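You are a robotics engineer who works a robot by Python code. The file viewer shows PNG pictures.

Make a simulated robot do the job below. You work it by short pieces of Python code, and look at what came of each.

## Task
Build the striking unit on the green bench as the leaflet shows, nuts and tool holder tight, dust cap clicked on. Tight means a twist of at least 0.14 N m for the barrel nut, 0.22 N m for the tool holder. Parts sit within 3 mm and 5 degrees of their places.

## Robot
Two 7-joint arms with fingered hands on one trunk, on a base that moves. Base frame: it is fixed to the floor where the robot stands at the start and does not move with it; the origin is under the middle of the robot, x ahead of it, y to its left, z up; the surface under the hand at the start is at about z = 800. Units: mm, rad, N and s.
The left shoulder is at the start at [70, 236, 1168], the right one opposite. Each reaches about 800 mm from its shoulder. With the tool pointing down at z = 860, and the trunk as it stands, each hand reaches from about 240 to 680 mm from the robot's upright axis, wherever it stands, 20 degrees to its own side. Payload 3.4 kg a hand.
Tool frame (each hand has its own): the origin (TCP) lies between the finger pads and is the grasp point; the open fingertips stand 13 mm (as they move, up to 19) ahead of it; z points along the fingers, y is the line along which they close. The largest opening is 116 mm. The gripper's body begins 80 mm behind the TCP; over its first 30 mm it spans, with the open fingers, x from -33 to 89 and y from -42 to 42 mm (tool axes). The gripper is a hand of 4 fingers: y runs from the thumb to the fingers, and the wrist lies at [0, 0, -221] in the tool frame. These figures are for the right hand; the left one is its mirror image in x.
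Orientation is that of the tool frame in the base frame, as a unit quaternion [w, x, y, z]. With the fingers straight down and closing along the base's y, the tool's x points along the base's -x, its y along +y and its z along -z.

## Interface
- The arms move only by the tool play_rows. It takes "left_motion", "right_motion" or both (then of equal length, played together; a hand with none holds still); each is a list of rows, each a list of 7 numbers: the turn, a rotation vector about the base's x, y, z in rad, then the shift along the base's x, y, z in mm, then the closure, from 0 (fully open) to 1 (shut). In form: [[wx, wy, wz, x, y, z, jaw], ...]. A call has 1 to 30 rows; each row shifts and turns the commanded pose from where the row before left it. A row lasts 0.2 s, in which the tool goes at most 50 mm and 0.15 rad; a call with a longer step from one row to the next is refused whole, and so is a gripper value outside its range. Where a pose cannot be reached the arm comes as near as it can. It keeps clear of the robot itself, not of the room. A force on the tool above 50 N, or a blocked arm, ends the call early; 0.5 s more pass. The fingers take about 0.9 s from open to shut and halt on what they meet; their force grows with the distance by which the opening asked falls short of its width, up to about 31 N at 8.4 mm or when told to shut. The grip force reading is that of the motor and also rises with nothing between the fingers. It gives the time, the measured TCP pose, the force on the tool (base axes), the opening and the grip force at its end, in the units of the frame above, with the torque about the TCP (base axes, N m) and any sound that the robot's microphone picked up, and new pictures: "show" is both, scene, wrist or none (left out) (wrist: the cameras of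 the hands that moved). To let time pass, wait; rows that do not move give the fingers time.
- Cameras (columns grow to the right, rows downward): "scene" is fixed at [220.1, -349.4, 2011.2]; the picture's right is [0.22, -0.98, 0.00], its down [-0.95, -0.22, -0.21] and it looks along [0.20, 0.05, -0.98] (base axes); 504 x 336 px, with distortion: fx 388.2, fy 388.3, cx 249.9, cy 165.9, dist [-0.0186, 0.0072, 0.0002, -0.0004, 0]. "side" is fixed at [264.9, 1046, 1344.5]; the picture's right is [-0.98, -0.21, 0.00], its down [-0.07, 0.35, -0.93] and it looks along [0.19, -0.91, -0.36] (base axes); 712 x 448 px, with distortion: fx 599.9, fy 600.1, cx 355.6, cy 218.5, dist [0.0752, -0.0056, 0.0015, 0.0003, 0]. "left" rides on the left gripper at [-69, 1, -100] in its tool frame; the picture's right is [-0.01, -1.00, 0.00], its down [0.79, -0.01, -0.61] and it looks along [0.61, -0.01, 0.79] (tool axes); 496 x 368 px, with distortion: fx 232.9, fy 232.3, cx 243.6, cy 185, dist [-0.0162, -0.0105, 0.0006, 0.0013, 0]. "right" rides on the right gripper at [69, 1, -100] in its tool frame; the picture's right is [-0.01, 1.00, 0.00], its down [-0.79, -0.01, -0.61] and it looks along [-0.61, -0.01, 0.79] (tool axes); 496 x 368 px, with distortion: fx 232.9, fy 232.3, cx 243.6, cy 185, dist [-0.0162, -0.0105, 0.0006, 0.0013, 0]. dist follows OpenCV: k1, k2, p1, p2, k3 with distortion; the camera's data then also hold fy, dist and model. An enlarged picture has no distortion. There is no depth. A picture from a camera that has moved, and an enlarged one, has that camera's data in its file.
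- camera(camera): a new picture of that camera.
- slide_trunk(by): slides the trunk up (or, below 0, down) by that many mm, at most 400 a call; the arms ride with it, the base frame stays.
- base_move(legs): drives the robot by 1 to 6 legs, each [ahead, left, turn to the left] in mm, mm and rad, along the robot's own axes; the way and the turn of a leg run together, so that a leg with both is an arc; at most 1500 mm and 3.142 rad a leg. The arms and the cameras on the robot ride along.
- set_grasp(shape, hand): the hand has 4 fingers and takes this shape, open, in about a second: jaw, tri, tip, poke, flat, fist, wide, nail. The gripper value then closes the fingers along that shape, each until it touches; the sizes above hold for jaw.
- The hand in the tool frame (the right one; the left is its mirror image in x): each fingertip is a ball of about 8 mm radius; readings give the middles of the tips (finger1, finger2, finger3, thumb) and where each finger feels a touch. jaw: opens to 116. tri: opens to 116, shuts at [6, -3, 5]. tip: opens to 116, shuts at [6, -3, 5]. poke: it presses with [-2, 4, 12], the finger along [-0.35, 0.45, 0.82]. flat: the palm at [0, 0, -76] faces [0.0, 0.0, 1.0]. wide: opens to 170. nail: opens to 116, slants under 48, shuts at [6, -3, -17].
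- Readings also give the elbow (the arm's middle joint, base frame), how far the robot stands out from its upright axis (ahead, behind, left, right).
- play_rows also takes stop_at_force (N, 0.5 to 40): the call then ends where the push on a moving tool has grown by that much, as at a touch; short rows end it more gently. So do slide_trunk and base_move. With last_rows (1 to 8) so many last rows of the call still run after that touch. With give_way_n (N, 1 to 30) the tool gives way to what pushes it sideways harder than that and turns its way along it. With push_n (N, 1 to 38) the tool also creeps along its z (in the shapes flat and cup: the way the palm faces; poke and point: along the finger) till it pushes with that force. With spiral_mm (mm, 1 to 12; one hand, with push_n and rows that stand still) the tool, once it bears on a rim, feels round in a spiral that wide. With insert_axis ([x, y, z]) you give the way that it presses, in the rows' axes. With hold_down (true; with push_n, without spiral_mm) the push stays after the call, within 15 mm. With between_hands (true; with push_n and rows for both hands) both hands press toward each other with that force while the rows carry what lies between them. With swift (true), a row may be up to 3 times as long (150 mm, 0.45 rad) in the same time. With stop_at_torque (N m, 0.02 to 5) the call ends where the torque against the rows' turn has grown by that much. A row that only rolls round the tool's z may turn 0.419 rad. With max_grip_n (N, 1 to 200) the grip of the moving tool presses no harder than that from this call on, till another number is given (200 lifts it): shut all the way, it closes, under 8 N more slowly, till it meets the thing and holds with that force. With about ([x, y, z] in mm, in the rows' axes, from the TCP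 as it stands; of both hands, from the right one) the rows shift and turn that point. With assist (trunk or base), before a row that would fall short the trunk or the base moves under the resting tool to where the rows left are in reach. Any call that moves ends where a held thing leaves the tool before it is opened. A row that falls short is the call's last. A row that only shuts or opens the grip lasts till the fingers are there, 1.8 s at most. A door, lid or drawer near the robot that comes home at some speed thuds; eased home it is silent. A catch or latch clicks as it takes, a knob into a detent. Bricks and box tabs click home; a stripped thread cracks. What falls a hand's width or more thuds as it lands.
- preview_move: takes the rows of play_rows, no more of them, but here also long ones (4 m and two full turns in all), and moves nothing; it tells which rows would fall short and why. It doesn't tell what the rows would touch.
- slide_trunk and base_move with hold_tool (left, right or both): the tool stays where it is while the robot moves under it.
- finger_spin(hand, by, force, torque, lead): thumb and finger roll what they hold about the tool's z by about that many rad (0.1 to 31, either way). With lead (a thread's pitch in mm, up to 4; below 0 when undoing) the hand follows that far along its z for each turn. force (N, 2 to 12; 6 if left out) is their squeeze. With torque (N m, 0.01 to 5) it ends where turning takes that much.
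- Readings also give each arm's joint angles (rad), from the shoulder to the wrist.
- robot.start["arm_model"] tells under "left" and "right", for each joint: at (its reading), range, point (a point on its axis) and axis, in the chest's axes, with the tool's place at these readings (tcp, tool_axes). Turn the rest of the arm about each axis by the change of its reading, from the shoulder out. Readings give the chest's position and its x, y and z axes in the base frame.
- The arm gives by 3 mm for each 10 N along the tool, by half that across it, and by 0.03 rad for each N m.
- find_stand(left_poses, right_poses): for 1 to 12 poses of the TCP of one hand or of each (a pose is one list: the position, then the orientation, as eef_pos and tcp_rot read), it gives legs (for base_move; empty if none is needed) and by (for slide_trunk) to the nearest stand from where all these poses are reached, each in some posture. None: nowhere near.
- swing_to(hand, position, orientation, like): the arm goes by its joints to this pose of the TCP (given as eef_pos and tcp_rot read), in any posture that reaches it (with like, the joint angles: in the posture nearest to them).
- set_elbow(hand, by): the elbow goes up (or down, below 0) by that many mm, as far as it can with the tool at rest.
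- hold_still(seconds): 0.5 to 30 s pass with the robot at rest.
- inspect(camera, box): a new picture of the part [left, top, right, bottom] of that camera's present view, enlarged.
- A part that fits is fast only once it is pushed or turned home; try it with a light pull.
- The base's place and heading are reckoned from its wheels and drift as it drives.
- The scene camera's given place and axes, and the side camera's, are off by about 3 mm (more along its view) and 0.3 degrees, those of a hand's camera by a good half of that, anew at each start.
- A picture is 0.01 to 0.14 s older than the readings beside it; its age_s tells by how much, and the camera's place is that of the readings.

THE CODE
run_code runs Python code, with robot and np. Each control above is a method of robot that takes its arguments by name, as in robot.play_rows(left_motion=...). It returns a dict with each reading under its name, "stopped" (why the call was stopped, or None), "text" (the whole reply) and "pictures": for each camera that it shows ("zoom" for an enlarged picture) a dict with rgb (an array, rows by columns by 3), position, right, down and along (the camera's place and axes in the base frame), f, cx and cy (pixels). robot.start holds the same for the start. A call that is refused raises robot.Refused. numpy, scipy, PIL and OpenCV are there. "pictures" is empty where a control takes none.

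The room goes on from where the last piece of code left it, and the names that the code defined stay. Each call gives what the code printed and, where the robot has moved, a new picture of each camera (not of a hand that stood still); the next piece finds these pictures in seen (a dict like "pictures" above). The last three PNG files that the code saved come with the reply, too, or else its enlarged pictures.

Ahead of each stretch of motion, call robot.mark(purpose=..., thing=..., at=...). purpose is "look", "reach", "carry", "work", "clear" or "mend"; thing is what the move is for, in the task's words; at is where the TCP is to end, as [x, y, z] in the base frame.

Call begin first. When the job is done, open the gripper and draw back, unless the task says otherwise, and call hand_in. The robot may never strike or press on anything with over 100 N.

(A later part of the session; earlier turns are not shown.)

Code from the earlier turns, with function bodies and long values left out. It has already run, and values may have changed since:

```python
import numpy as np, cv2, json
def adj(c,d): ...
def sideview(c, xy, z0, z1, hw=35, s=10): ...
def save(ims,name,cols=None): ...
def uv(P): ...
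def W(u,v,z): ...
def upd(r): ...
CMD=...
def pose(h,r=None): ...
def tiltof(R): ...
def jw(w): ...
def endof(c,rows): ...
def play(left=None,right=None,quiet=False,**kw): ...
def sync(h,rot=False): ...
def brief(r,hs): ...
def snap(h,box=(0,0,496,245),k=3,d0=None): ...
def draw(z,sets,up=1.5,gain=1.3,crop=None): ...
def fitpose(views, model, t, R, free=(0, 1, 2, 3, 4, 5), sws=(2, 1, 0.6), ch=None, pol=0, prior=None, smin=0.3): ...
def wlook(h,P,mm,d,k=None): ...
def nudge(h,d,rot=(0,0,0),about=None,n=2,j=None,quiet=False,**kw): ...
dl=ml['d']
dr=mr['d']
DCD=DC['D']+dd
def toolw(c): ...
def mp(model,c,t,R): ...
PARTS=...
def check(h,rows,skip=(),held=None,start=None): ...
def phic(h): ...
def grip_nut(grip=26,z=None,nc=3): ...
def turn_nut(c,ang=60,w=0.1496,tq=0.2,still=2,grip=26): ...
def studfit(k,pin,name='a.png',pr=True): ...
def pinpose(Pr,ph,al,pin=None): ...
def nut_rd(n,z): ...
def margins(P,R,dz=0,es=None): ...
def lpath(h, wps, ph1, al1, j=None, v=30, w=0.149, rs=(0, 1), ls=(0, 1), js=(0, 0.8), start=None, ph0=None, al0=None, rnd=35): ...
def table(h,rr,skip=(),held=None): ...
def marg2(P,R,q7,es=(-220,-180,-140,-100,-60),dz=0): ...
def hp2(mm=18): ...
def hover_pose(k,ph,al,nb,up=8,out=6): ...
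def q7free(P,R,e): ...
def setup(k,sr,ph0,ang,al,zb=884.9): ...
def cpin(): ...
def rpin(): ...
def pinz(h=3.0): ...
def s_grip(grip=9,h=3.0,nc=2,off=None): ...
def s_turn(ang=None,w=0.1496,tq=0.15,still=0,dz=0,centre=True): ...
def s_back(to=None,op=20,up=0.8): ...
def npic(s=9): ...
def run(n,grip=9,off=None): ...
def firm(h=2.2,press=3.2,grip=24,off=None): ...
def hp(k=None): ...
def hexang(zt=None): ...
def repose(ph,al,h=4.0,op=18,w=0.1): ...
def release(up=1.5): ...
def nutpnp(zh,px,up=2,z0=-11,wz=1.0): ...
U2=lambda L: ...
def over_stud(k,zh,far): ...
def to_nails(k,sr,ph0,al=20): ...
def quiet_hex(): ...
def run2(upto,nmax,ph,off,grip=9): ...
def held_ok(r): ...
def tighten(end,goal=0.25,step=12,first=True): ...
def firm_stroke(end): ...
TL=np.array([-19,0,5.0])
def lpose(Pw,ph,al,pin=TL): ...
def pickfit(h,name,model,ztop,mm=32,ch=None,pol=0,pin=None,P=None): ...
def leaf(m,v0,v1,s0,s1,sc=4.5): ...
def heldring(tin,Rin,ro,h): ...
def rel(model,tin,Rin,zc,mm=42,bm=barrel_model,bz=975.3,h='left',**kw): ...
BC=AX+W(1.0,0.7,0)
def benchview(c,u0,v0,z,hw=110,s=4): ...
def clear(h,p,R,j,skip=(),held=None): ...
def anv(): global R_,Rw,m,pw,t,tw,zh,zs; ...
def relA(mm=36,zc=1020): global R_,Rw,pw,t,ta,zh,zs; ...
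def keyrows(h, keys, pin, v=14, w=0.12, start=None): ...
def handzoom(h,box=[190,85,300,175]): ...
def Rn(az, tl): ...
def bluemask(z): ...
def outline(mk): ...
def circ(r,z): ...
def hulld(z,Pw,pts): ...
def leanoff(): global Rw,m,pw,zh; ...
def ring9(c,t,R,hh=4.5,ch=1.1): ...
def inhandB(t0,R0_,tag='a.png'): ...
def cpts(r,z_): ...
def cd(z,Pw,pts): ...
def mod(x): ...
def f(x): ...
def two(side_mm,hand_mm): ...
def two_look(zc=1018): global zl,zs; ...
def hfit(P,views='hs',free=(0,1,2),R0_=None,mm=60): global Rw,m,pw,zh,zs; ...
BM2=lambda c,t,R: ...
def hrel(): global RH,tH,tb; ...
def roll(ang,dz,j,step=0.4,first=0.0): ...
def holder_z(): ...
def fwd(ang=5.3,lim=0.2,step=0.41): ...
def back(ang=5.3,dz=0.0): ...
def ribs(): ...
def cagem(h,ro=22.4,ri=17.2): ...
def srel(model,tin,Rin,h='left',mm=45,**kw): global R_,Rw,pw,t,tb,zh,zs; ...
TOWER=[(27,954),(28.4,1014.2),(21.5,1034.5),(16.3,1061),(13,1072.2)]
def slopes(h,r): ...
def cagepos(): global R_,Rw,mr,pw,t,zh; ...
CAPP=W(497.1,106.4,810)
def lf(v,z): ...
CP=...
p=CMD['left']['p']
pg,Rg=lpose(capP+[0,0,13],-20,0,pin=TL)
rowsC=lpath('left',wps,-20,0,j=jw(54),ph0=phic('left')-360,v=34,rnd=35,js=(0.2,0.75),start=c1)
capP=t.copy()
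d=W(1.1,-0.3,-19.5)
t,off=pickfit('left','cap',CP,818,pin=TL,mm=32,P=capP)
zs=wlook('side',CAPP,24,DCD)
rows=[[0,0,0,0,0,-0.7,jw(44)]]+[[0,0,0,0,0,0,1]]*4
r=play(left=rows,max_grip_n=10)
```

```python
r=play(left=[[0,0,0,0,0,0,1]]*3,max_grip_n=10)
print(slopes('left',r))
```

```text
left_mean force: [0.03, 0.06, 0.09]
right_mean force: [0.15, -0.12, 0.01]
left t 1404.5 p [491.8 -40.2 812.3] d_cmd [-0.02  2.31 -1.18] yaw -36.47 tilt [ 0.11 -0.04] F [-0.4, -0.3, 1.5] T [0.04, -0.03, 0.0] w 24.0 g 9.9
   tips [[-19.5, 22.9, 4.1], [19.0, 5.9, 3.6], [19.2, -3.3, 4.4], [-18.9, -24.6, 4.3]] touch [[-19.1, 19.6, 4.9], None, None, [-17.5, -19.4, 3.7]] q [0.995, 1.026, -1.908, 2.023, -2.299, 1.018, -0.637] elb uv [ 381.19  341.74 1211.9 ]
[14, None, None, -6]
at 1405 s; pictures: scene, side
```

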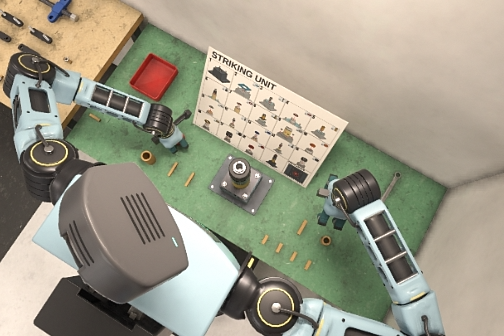

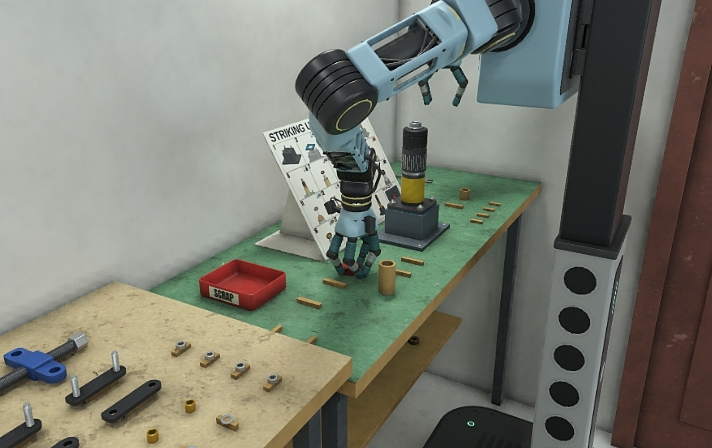

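```python
m=snap('left',(0,0,496,245),d0=dl);pw,Rw=toolw(adj(m,m['d']))
zh=wlook('left',capP,32,m['d']);zs=wlook('side',CAPP,24,DCD)
t,R_,info=fitpose([zh],CP,capP,np.eye(3),free=(0,1,2,3,4),sws=(2,1,0.5),prior=[2,2,0.8,2,2,2])
tinK=Rw.T@(t-pw);RinK=Rw.T@R_;print(uv(t),tiltof(R_),info,'in tool',tinK,'pw',pw)
save([draw(zh,[mp(CP,zh,t,R_)],up=1.6),zs['rgb']],'a.png')
PARTS.pop('cap',None)
heldK=heldring(tinK,RinK,20,16)
p=CMD['left']['p']
pg,Rg=lpose(BC+W(-0.1,-0.3,0)+[0,0,1072.2+16+7],-20,0,pin=tinK)
c1=dict(CMD['left']);c1['j']=jw(32)
rowsK=lpath('left',[p+[0,0,70],W(490,50,985),W(480,-60,pg[2]+22),pg+[0,0,14],pg],-20,0,j=1,ph0=phic('left')-360,v=27,rnd=40)
check('left',[r_[:6]+[jw(32)] for r_ in rowsK],held=heldK,start=c1);print(uv(pg));print(np.round(np.array(rowsK)[:,3:6],1))
```

```text
reg 27 dp [-1.65  3.89 -0.15] dr [0.04 0.1  0.25] res 0.26 sd [0.07 0.09 0.04]
[497.82 106.52 818.35] [ 1.2  -0.77] {'n': 158, 'med': 0.4, 'inl': 0.73} in tool [-18.7    0.01  -1.86] pw [491.46 -39.49 816.45]
left 18 rows; nearest [('bench', (4.8, 1)), ('tower', (7.9, 18)), ('strips', (17.7, 1)), ('leaflet', (48.0, 1))] wrist dist 268 354
[ 456.19 -139.47 1091.02]
[[  0.    0.   11.3]
 [ -0.   -0.2  26.1]
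 [ -0.6  -3.5  25.8]
 [ -1.4  -8.1  24.7]
 [ -2.  -12.1  23. ]
 [ -2.2 -13.1  22.4]
 [ -2.7 -13.4  22.2]
 [ -4.2 -14.3  21.4]
 [ -5.6 -15.1  20.5]
 [ -6.6 -15.7  19.8]
 [ -6.6 -15.7  19.7]
 [ -6.6 -15.7  19.7]
 [ -6.9 -16.   19.4]
 [-10.  -19.1  14.4]
 [-13.2 -21.6   5.6]
 [-14.6 -21.5  -1.9]
 [-14.1 -20.5  -7.1]
 [ -2.6  -3.8  -9.5]]
at 1405 s; pictures: a.png
```

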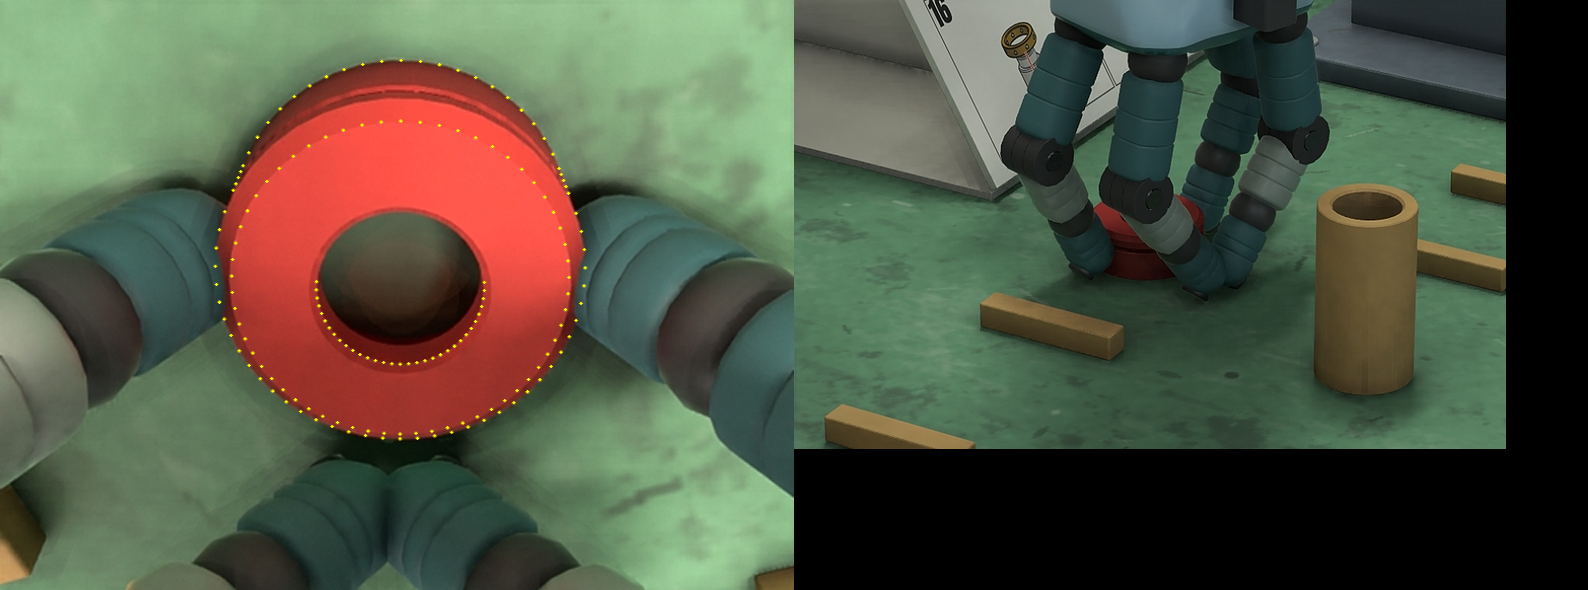

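```python
pv=robot.preview_move(left_motion=rowsK);print(pv['text'][:100])
if 'every row' in pv['text']:
    robot.mark(purpose='carry',thing='dust cap',at=[float(a) for a in pg])
    r=play(left=rowsK,max_grip_n=10)
    print(slopes('left',r))
    if not r['stopped']: srel(CP,tinK,RinK,'left',mm=40)
```

```text
every row is in reach
left fingertips at the last pose, as now bent (base frame): [[421.0, -262.0, 1
left t 1408.7 p [ 390.3 -271.5 1090.6] d_cmd [-1.56  0.54 -0.42] yaw -36.47 tilt [ 0.11 -0.04] F [1.0, 0.1, 0.3] T [0.0, 0.0, -0.01] w 24.0 g 9.7
   tips [[-19.5, 22.9, 4.1], [19.0, 5.9, 3.6], [19.2, -3.3, 4.4], [-18.9, -24.6, 4.3]] touch [[-19.2, 19.1, 3.9], None, None, [-17.5, -20.0, 3.9]] q [1.525, 0.239, -1.517, 2.138, -1.588, 1.63, -0.003] elb uv [ 521.81  158.2  1296.6 ]
[-3, None, None, -5]
reg 288 dp [-1.54  4.56 -0.11] dr [0.06 0.03 0.2 ] res 0.10 sd [0.05 0.02 0.02]
top [   0.02    0.55 1095.75] tilt uv [ 1.3  -0.09] {'n': 191, 'med': 0.26, 'inl': 0.79} in tool [-18.88   0.06  -1.67]
holder [  -0.31   -0.13 1072.2 ] {'n': 171, 'med': 0.49, 'inl': 0.8} part-holder [-0.68 -0.02 23.55]
at 1409 s; pictures: scene, left, side, a.png
```

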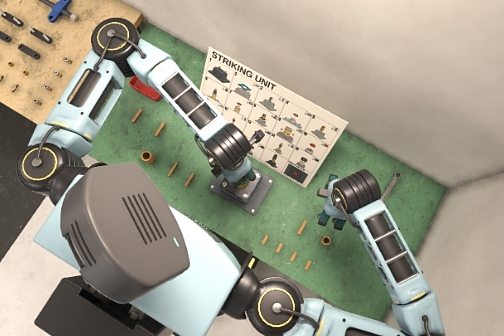

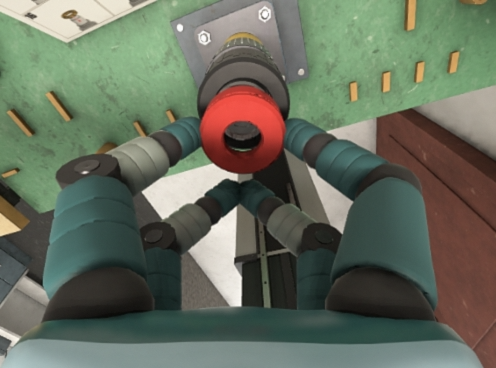

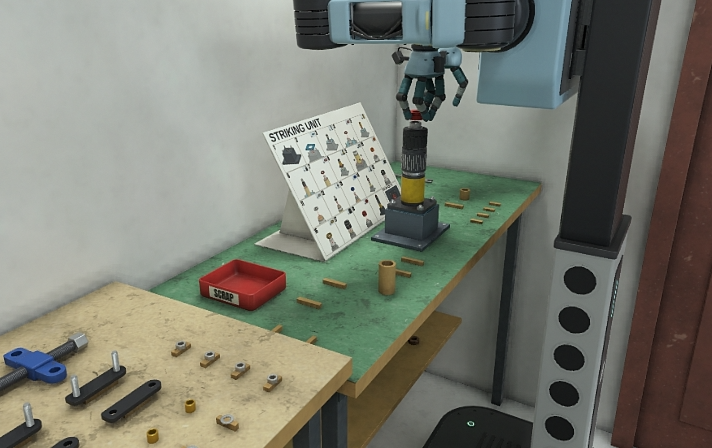

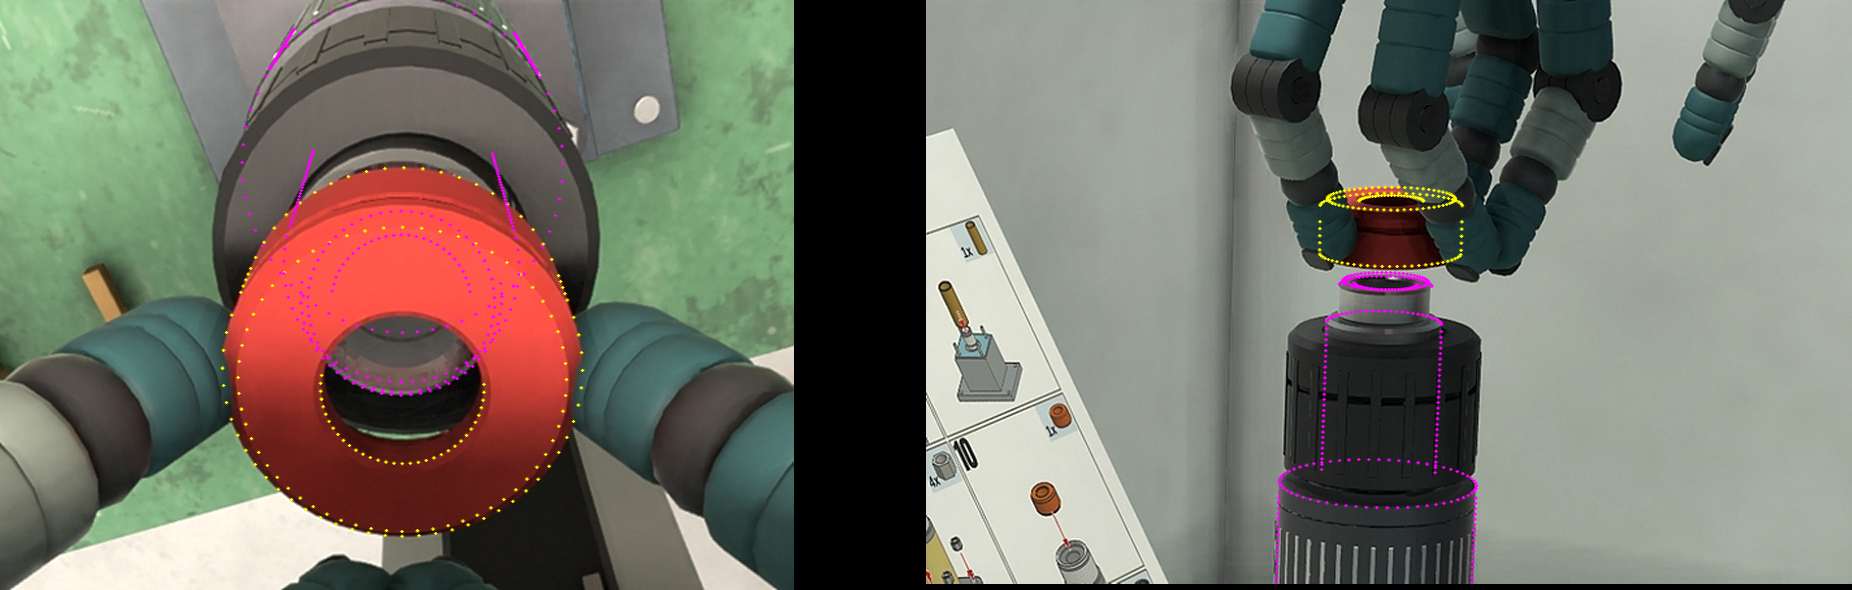

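```python
robot.mark(purpose='carry',thing='dust cap',at=[float(a) for a in pose('left')[0]+W(0.6,0,-18.5)])
r=nudge('left',W(0.3,0,-7),n=3,max_grip_n=10,stop_at_force=3)
if r['stopped']: sync('left')
srel(CP,tinK,RinK,'left',mm=32)
```

```text
left t 1410.4 p [ 391.4 -269.6 1083.2] d_cmd [-0.75  2.54 -0.82] yaw -36.47 tilt [ 0.11 -0.04] F [1.1, 0.3, -0.5] T [-0.01, 0.02, -0.03] w 24.0 g 9.9
   tips [[-19.5, 22.9, 4.1], [19.0, 5.9, 3.6], [19.2, -3.3, 4.4], [-18.9, -24.6, 4.3]] touch [[-18.3, 18.9, 4.2], None, None, [-17.7, -20.1, 3.8]] q [1.513, 0.246, -1.534, 2.145, -1.611, 1.616, -0.005] elb uv [ 521.23  159.7  1292.8 ]
   moved uv [ 0.47  2.15 -7.4 ] asked [ 0.3 -0.  -7. ]
reg 283 dp [-2.31  4.02 -0.29] dr [0.   0.01 0.15] res 0.11 sd [0.06 0.03 0.02]
top [  -0.22    1.53 1087.62] tilt uv [ 1.48 -0.11] {'n': 193, 'med': 0.25, 'inl': 0.83} in tool [-18.96   0.01  -1.77]
holder [  -0.37   -0.33 1072.2 ] {'n': 110, 'med': 0.5, 'inl': 0.79} part-holder [-0.86  1.16 15.42]
at 1410 s; pictures: scene, left, side, a.png
```

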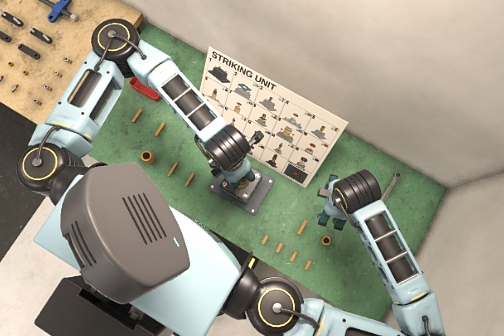

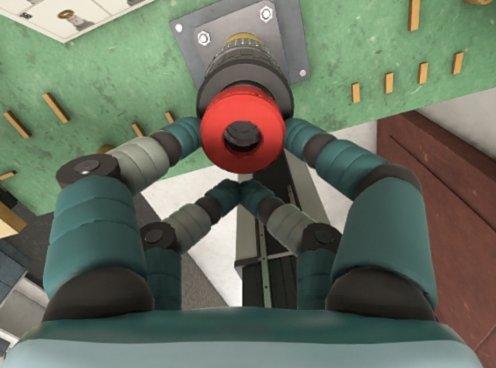

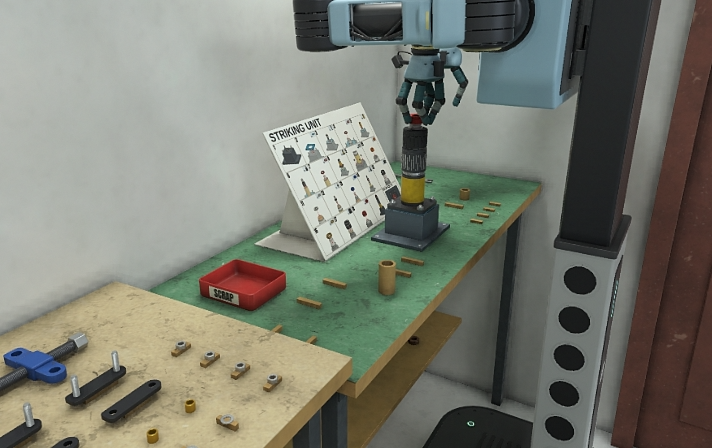

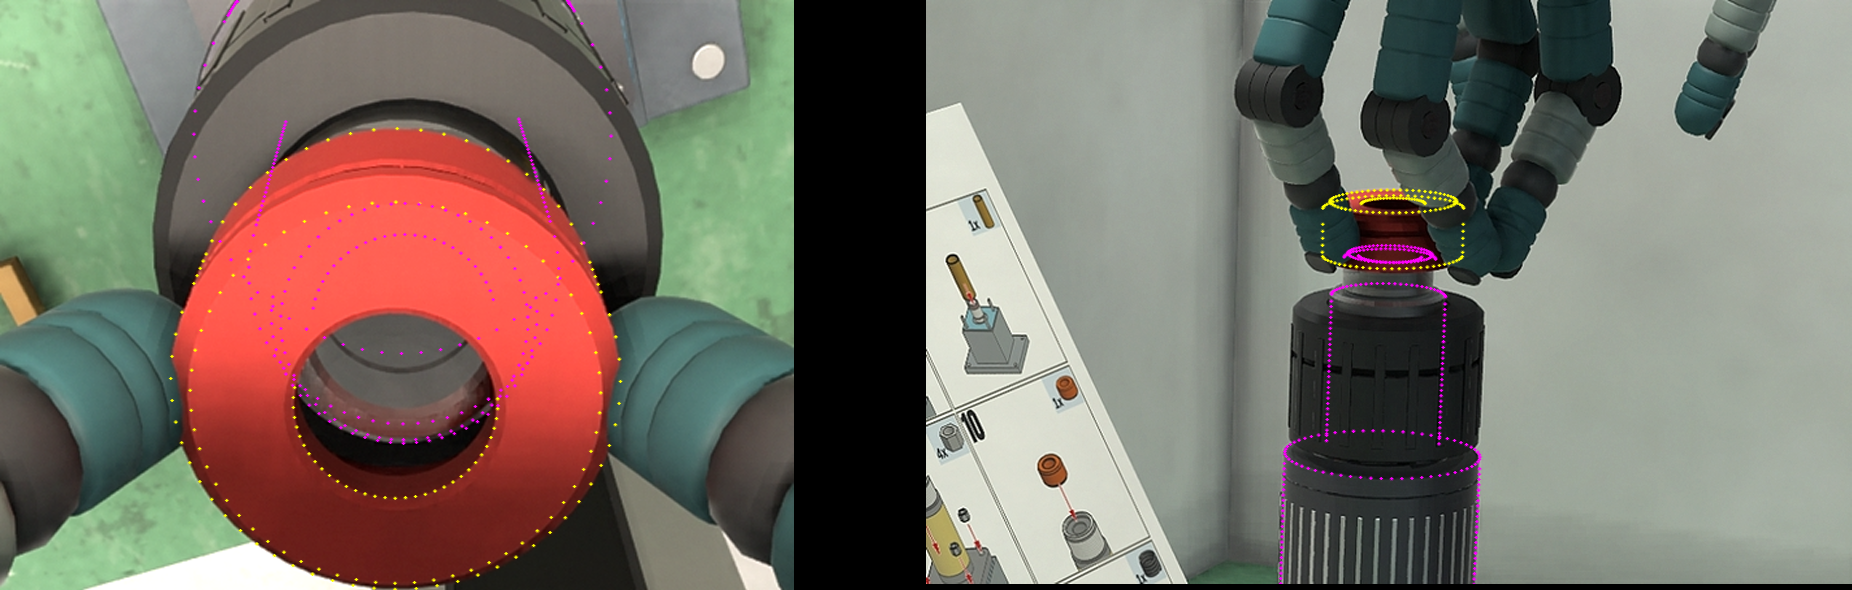

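```python
rows=[[0,0,0,*W(0.7,-0.8,-0.8),1]]+[[0,0,0,0,0,-1.8,1]]*6
rows=[[float(a) for a in r_] for r_ in rows]
r=play(left=rows,max_grip_n=10,stop_at_force=4)
if r['stopped']: sync('left')
print([l for l in r['text'].split('\n') if 'sound' in l.lower() or 'click' in l.lower()])
srel(CP,tinK,RinK,'left',mm=32)
```

```text
STOPPED stopped in row 7 (left hand): the force on the tool changed by as much as was asked; the commanded pose now lies on the row's line, as far along as the tool got
stopped in row 7 (left hand): the force on the tool changed by as much as was asked; the commanded pose now lies on the row's line, as far along as the tool got
left t 1412.6 p [ 392.3 -271.1 1075.4] d_cmd [-0.27  2.01  2.98] yaw -36.47 tilt [ 0.22 -0.07] F [0.5, -1.1, 1.7] T [-0.03, -0.02, -0.03] w 24.0 g 10.3
   tips [[-19.5, 22.9, 4.1], [19.0, 5.9, 3.6], [19.2, -3.3, 4.4], [-18.9, -24.6, 4.3]] touch [[-19.0, 18.4, 3.9], None, None, [-18.7, -19.4, 3.5]] q [1.501, 0.246, -1.555, 2.142, -1.634, 1.602, -0.009] elb uv [ 520.1   160.91 1289.1 ]
[]
reg 273 dp [-2.13  3.48 -0.59] dr [0.06 0.08 0.21] res 0.11 sd [0.05 0.02 0.02]
top [   0.67    0.99 1079.09] tilt uv [ 1.37 -0.22] {'n': 203, 'med': 0.29, 'inl': 0.82} in tool [-18.94  -0.14  -1.88]
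holder [  -0.57   -0.01 1072.2 ] {'n': 142, 'med': 0.53, 'inl': 0.73} part-holder [0.24 0.3  6.89]
at 1413 s; pictures: scene, left, side, a.png
```

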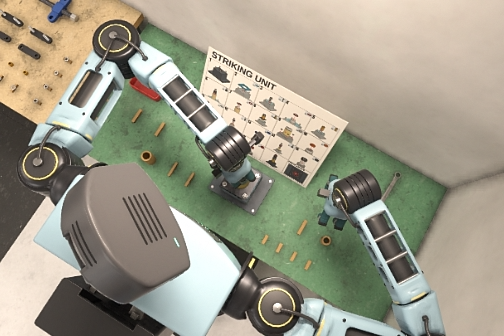

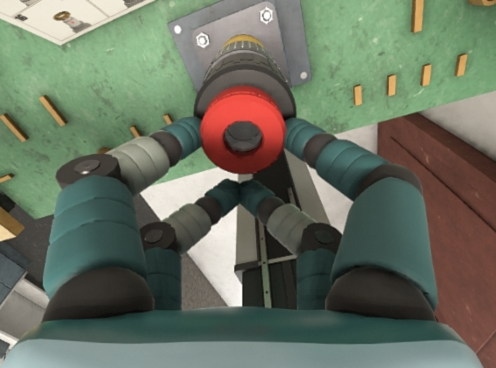

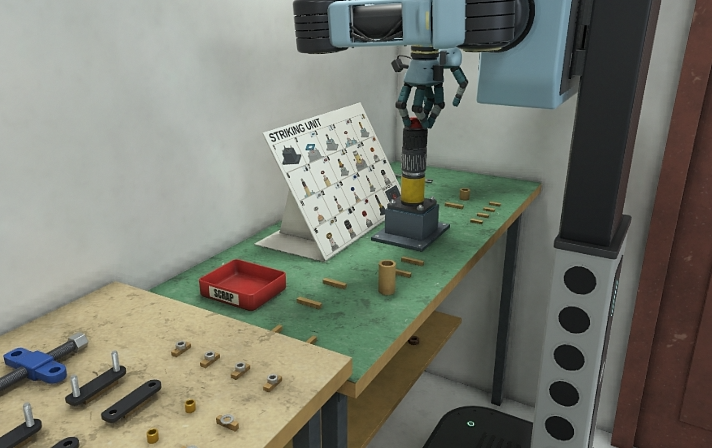

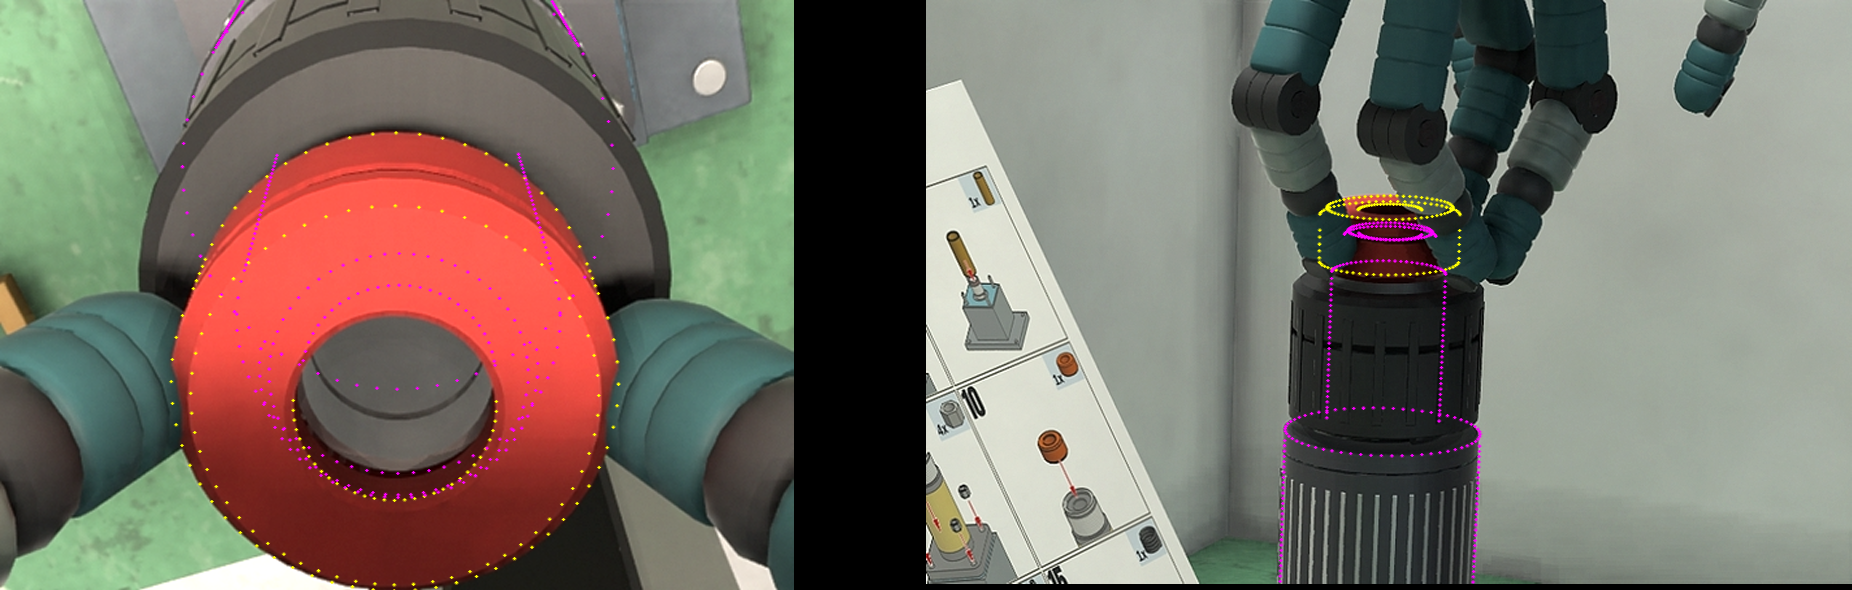

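```python
robot.mark(purpose='work',thing='dust cap',at=[float(a) for a in pose('left')[0]+[0,0,-2]])
r=play(left=[[0,0,0,0,0,0,1]]*8,max_grip_n=20,push_n=16)
sync('left')
print(r['text'][:300]);print([l for l in r['text'].split('\n') if 'sound' in l.lower() or 'click' in l.lower()]);print([k for k in r if k not in('text','pictures')])
srel(CP,tinK,RinK,'left',mm=32)
```

```text
left_mean force: [1.42, -0.74, 10.52]
right_mean force: [0.04, -0.16, 0.13]
heard: snap
left t 1414.4 p [ 391.  -271.4 1070.9] d_cmd [-1.3 -0.3 -4.5] yaw -36.36 tilt [ 0.44 -0.51] F [0.9, -0.6, 14.7] T [-0.15, -0.22, -0.01] w 24.0 g 19.7
   tips [[-19.5, 22.9, 4.1], [19.0, 5.9, 3.6], [19.2, -3.3, 4.4], [-18.9, -23.4, 2.3]] touch [[-18.2, 19.2, 4.4], None, None, [-19.2, -18.9, 2.4]] q [1.496, 0.246, -1.567, 2.143, -1.653, 1.595, -0.005] elb uv [ 520.08  159.01 1287.3 ]
clock: 1414.4
left_eef_pos: [391.0, -271.4, 1070.9]
left_tcp_rot: [0.005, 0.312, 0.95, -0.003]
left_wrist_force: [0.9, -0.6, 14.7]
left_mean force: [1.42, -0.74, 10.52]
left_wrist_torque: [-0.15, -0.22, -0.01]
left_width: 24.0
left_grasp_force: 19.7
left_shape: tip
left_fingertips: [[-19.5, 22.9, 4.
[]
['stopped', 'clock', 'left_eef_pos', 'left_tcp_rot', 'left_wrist_force', 'left_mean force', 'left_wrist_torque', 'left_width', 'left_grasp_force', 'left_shape', 'left_fingertips', 'left_touch', 'left_joint angles', 'left_elbow', 'right_eef_pos', 'right_tcp_rot', 'right_wrist_force', 'right_mean force', 'right_wrist_torque', 'right_width', 'right_grasp_force', 'right_shape', 'right_fingertips', 'right_joint angles', 'right_elbow', "left joints allow a turn about the tool's z of", 'trunk travel left (down, up)', 'robot x, y, heading', 'stands out', 'chest position', 'chest axes', 'heard']
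reg 272 dp [-1.04  5.16 -1.72] dr [0.08 0.06 0.13] res 0.12 sd [0.06 0.03 0.02]
top [   0.26    0.59 1075.42] tilt uv [ 1.37 -0.18] {'n': 165, 'med': 0.49, 'inl': 0.68} in tool [-18.61  -0.03  -1.91]
holder [  -0.63    0.02 1072.2 ] {'n': 137, 'med': 0.59, 'inl': 0.67} part-holder [-0.11 -0.12  3.22]
at 1414 s; pictures: scene, left, side, a.png
```

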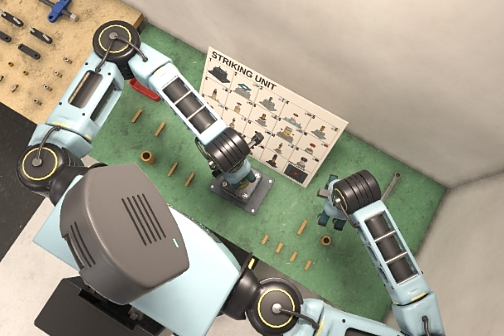

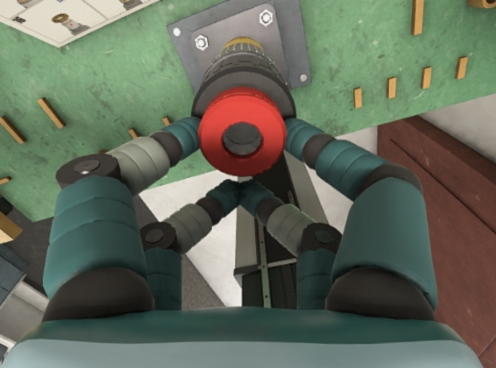

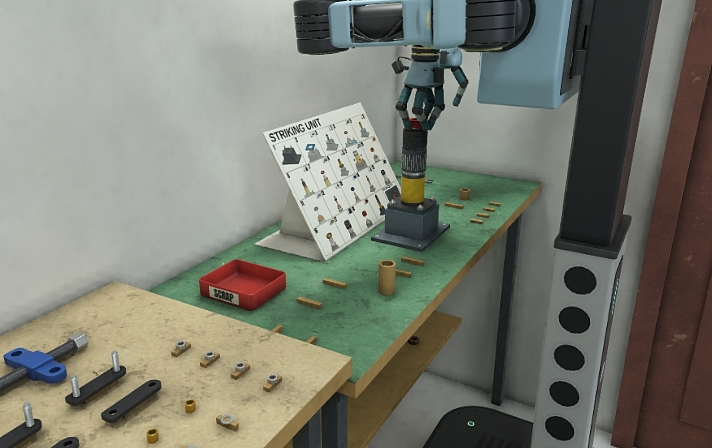

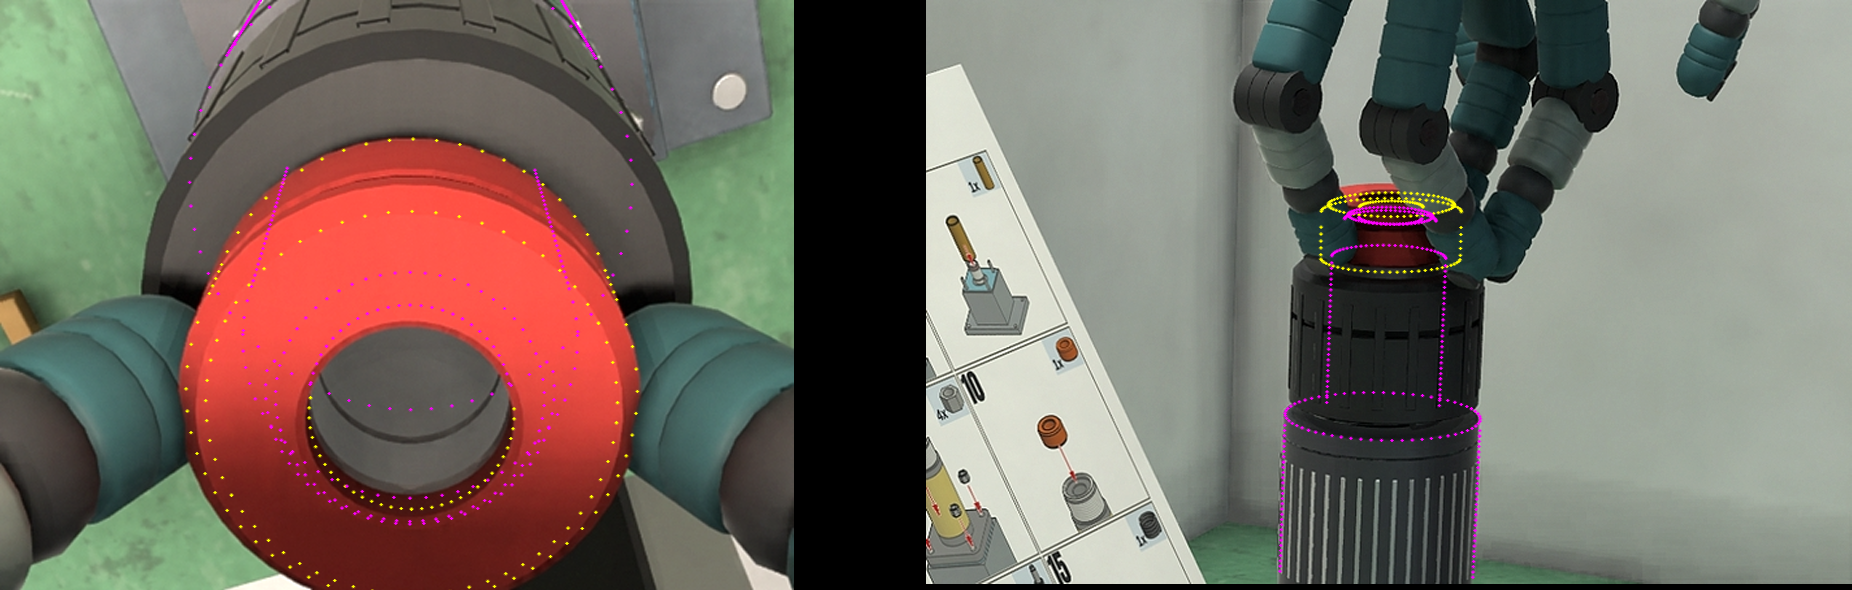

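```python
print(r['heard'])
q=robot.camera(camera='left');print([k for k in q],q['text'][:400])
```

```text
snap
['stopped', 'text', 'taken', 'pictures'] taken
at 1414 s; pictures: none, as the robot has not moved
```

```python
r=upd(robot.hold_still(seconds=0.5));brief(r,['left'])
```

```text
left_mean force: [0.54, -0.18, 14.38]
right_mean force: [-0.2, 0.25, 0.24]
left t 1414.9 p [ 391.1 -271.4 1070.8] d_cmd [ 0.1  0.  -0.1] yaw -36.47 tilt [ 0.51 -0.65] F [1.3, 0.0, 13.9] T [-0.17, -0.22, 0.01] w 24.0 g 19.9
   tips [[-19.5, 22.9, 4.1], [19.0, 5.9, 3.6], [19.2, -3.3, 4.4], [-18.9, -23.4, 2.3]] touch [[-19.6, 19.1, 4.1], None, None, [-18.9, -20.5, 2.9]] q [1.496, 0.246, -1.567, 2.143, -1.653, 1.593, -0.005] elb uv [ 518.32  159.29 1288.5 ]
at 1415 s; pictures: scene, side
```

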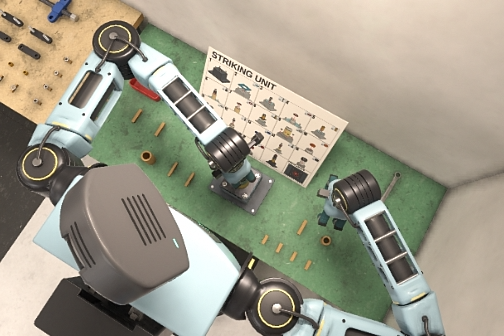

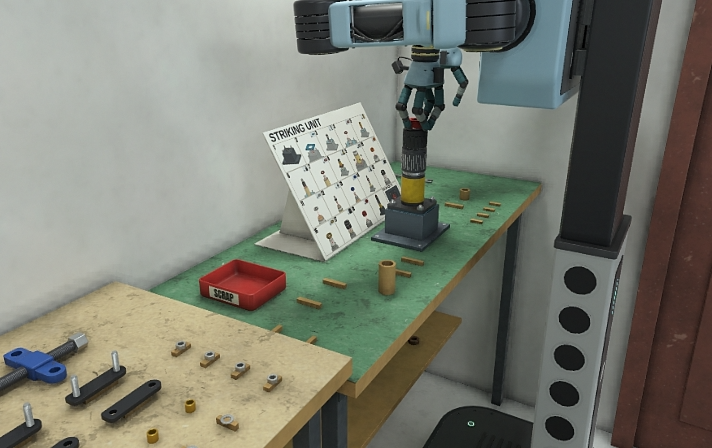

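```python
robot.mark(purpose='work',thing='dust cap',at=[float(a) for a in pose('left')[0]+[0,0,3]])
r=play(left=[[0,0,0,0,0,2,1]]*3+[[0,0,0,0,0,0.8,1]]+[[0,0,0,0,0,0,1]]*3,max_grip_n=20)
print(r.get('heard'))
```

```text
left_mean force: [0.23, -0.99, 1.02]
right_mean force: [0.29, -0.29, -0.14]
left t 1416.4 p [ 391.9 -271.9 1073.2] d_cmd [ 0.9 -0.5 -4.5] yaw -36.62 tilt [-0.07 -0.22] F [0.9, -1.5, 0.5] T [-0.03, 0.0, -0.05] w 24.0 g 19.6
   tips [[-19.5, 22.9, 4.1], [19.0, 5.9, 3.6], [19.2, -3.3, 4.4], [-18.8, -25.0, 4.0]] touch [[-19.5, 19.5, 3.9], None, None, [-19.5, -19.7, 3.0]] q [1.497, 0.246, -1.56, 2.14, -1.639, 1.599, -0.009] elb uv [ 521.75  163.33 1286.2 ]
None
at 1416 s; pictures: scene, side
```

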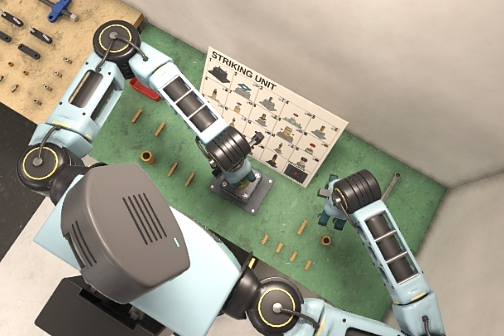

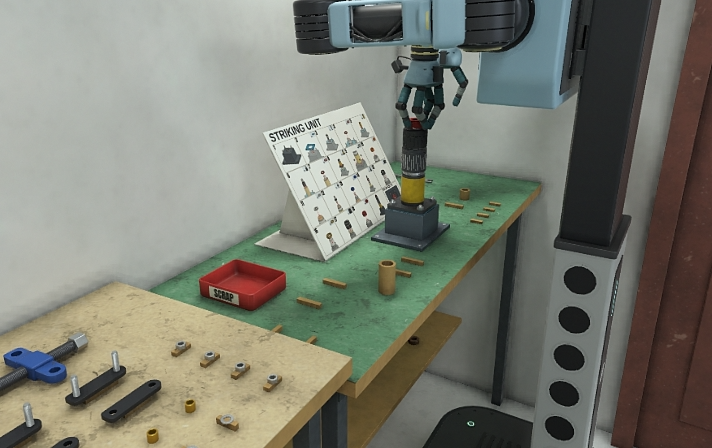

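```python
zs0=wlook('side',BC+[0,0,1065],25,DCD)
r=play(left=[[0,0,0,0,0,1.2,1]]*2+[[0,0,0,0,0,0,1]]*3,max_grip_n=20)
print(r.get('heard'))
zs1=wlook('side',BC+[0,0,1065],25,DCD)
save([sideview(z,BC[:2],1045,1090,hw=35,s=12) for z in(zs0,zs1)],'a.png')
```

```text
left_mean force: [0.86, 1.08, -3.46]
right_mean force: [-0.06, 0.14, 0.02]
left t 1417.5 p [ 392.1 -272.  1072.4] d_cmd [ 1.1 -0.6 -7.7] yaw -36.47 tilt [-0.14 -0.07] F [1.5, 1.2, -3.7] T [-0.01, 0.05, 0.06] w 23.9 g 19.6
   tips [[-19.5, 22.9, 4.1], [19.0, 5.9, 3.6], [19.2, -3.3, 4.4], [-19.3, -25.1, 3.0]] touch [[-19.3, 18.4, 3.4], None, None, [-19.5, -19.9, 3.0]] q [1.499, 0.241, -1.559, 2.135, -1.635, 1.602, -0.007] elb uv [ 520.52  158.95 1288.5 ]
None
at 1418 s; pictures: scene, side, a.png
```

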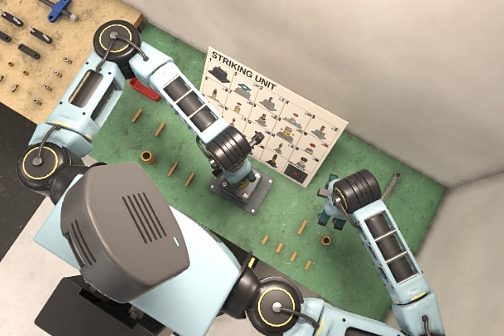

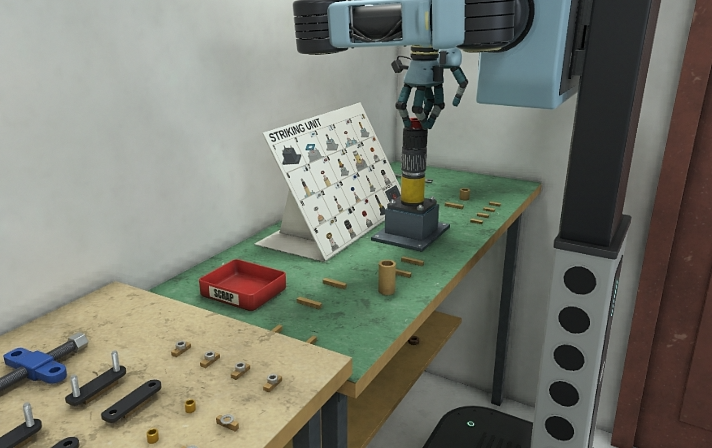

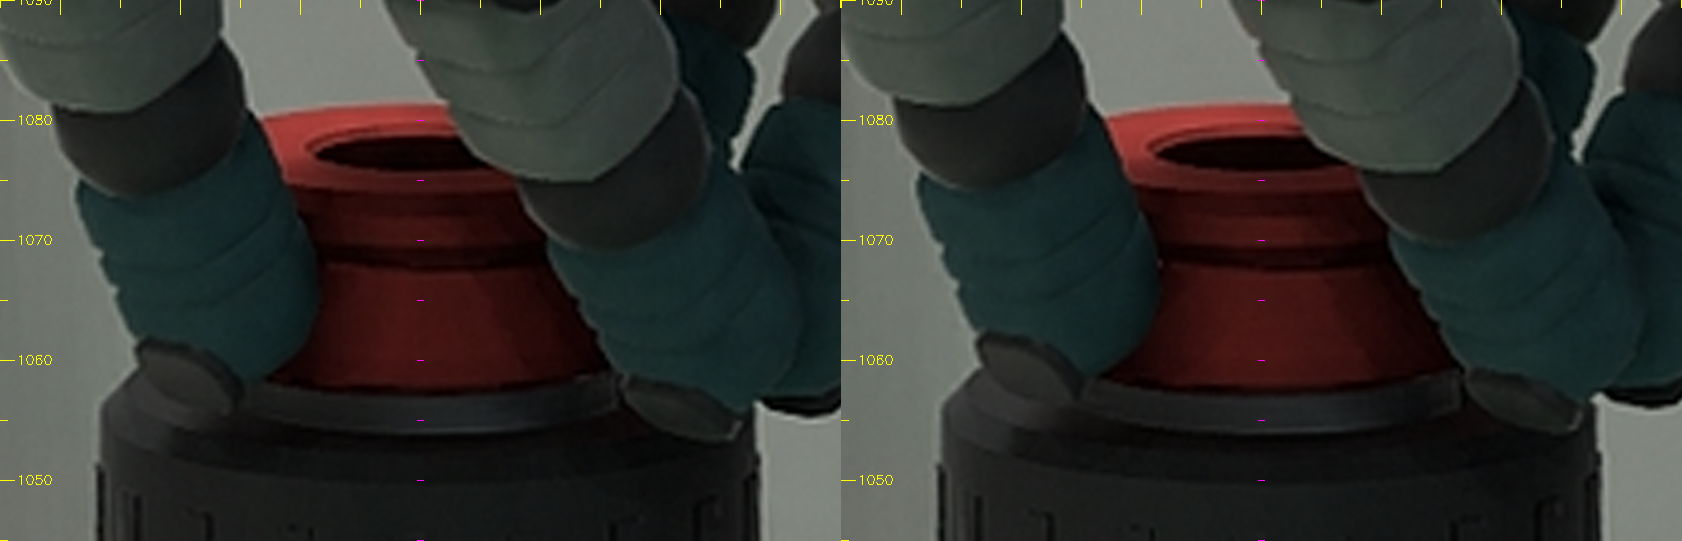

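```python
TOWER[:]=[(27,954),(28.4,1014.2),(27.8,1058),(20,1077.5)]
sync('left')
ro=[[0,0,0,0,0,-1.2,jw(60)]]
c1=endof(CMD['left'],ro);p=c1['p']
goal=W(510,110,1085)
rows=lpath('left',[p+[0,0,48],W(495,-40,p[2]+48),goal],-20,0,j=0,ph0=phic('left')-360,v=34,rnd=22,start=c1,js=(0.1,0.9))
check('left',rows,start=c1)
pv=robot.preview_move(left_motion=ro+rows);print(pv['text'][:100])
if 'every row' in pv['text']:
    robot.mark(purpose='clear',thing='dust cap',at=[float(a) for a in goal])
    r=play(left=[[0,0,0,0,0,-1.2,1]]+[[0,0,0,0,0,0,jw(60)]])
    if r['left_width']>52 and not r['stopped']:
        N=len(rows);j0=CMD['right']['j']
        r=play(left=rows,right=[[0,0,0,0,0,0,float(j0*(1-(i+1)/N))] for i in range(N)])
        print(r.get('heard'))
zs=wlook('side',BC+[0,0,1020],70,DCD);zb=wlook('side',BC+[0,0,890],90,DCD)
save([zs['rgb'],zb['rgb']],'a.png')
```

```text
left 10 rows; nearest [('tower', (8.9, 1)), ('leaflet', (154.4, 9)), ('studs', (175.6, 1)), ('base', (185.1, 1))] wrist dist 260 333
every row is in reach
left fingertips at the last pose, as now bent (base frame): [[548.0, -42.0, 10
left t 1419.0 p [ 393.5 -270.7 1073.6] d_cmd [1.4 1.3 2.4] yaw -36.47 tilt [-0.04 -0.11] F [-0.2, -1.5, -0.4] T [0.0, 0.0, -0.01] w 59.8 g 0.1
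   tips [[-18.7, 37.6, 5.0], [18.0, 37.6, 4.5], [18.7, -37.1, 3.7], [-18.6, -38.0, 3.8]] touch None q [1.499, 0.246, -1.557, 2.138, -1.635, 1.602, -0.01] elb uv [ 519.15  160.29 1285.3 ]
left t 1421.7 p [ 518.8  -47.6 1086.8] d_cmd [-0.44  3.3   1.8 ] yaw -36.47 tilt [-0.07 -0.22] F [0.7, -0.4, 0.2] T [0.01, 0.04, -0.01] w 115.7 g 0.0
   tips [[-18.6, 66.3, 5.0], [18.6, 66.5, 5.4], [18.6, -65.5, 4.8], [-19.1, -65.5, 5.5]] touch None q [1.407, 1.286, -1.393, 2.428, -1.585, 1.614, -0.766] elb uv [ 348.19  375.9  1295.8 ]
right t 1421.7 p [ 366.2 -521.2 1082.2] d_cmd [ 2.79 -0.44 -2.8 ] yaw 87.08 tilt [ 0.4  -0.09] F [-0.1, 0.5, 0.4] T [0.01, 0.03, 0.01] w 116.1 g 0.0
   tips [[19.1, 66.2, 5.3], [-19.4, 66.2, 5.0], [-19.0, -65.6, 4.9], [18.6, -66.7, 5.0]] touch None q [1.482, 1.466, -1.489, 2.436, -1.59, 1.569, 0.716] elb uv [ 308.63 -620.93 1300.8 ]
None
at 1422 s; pictures: scene, right, left, side, a.png
```

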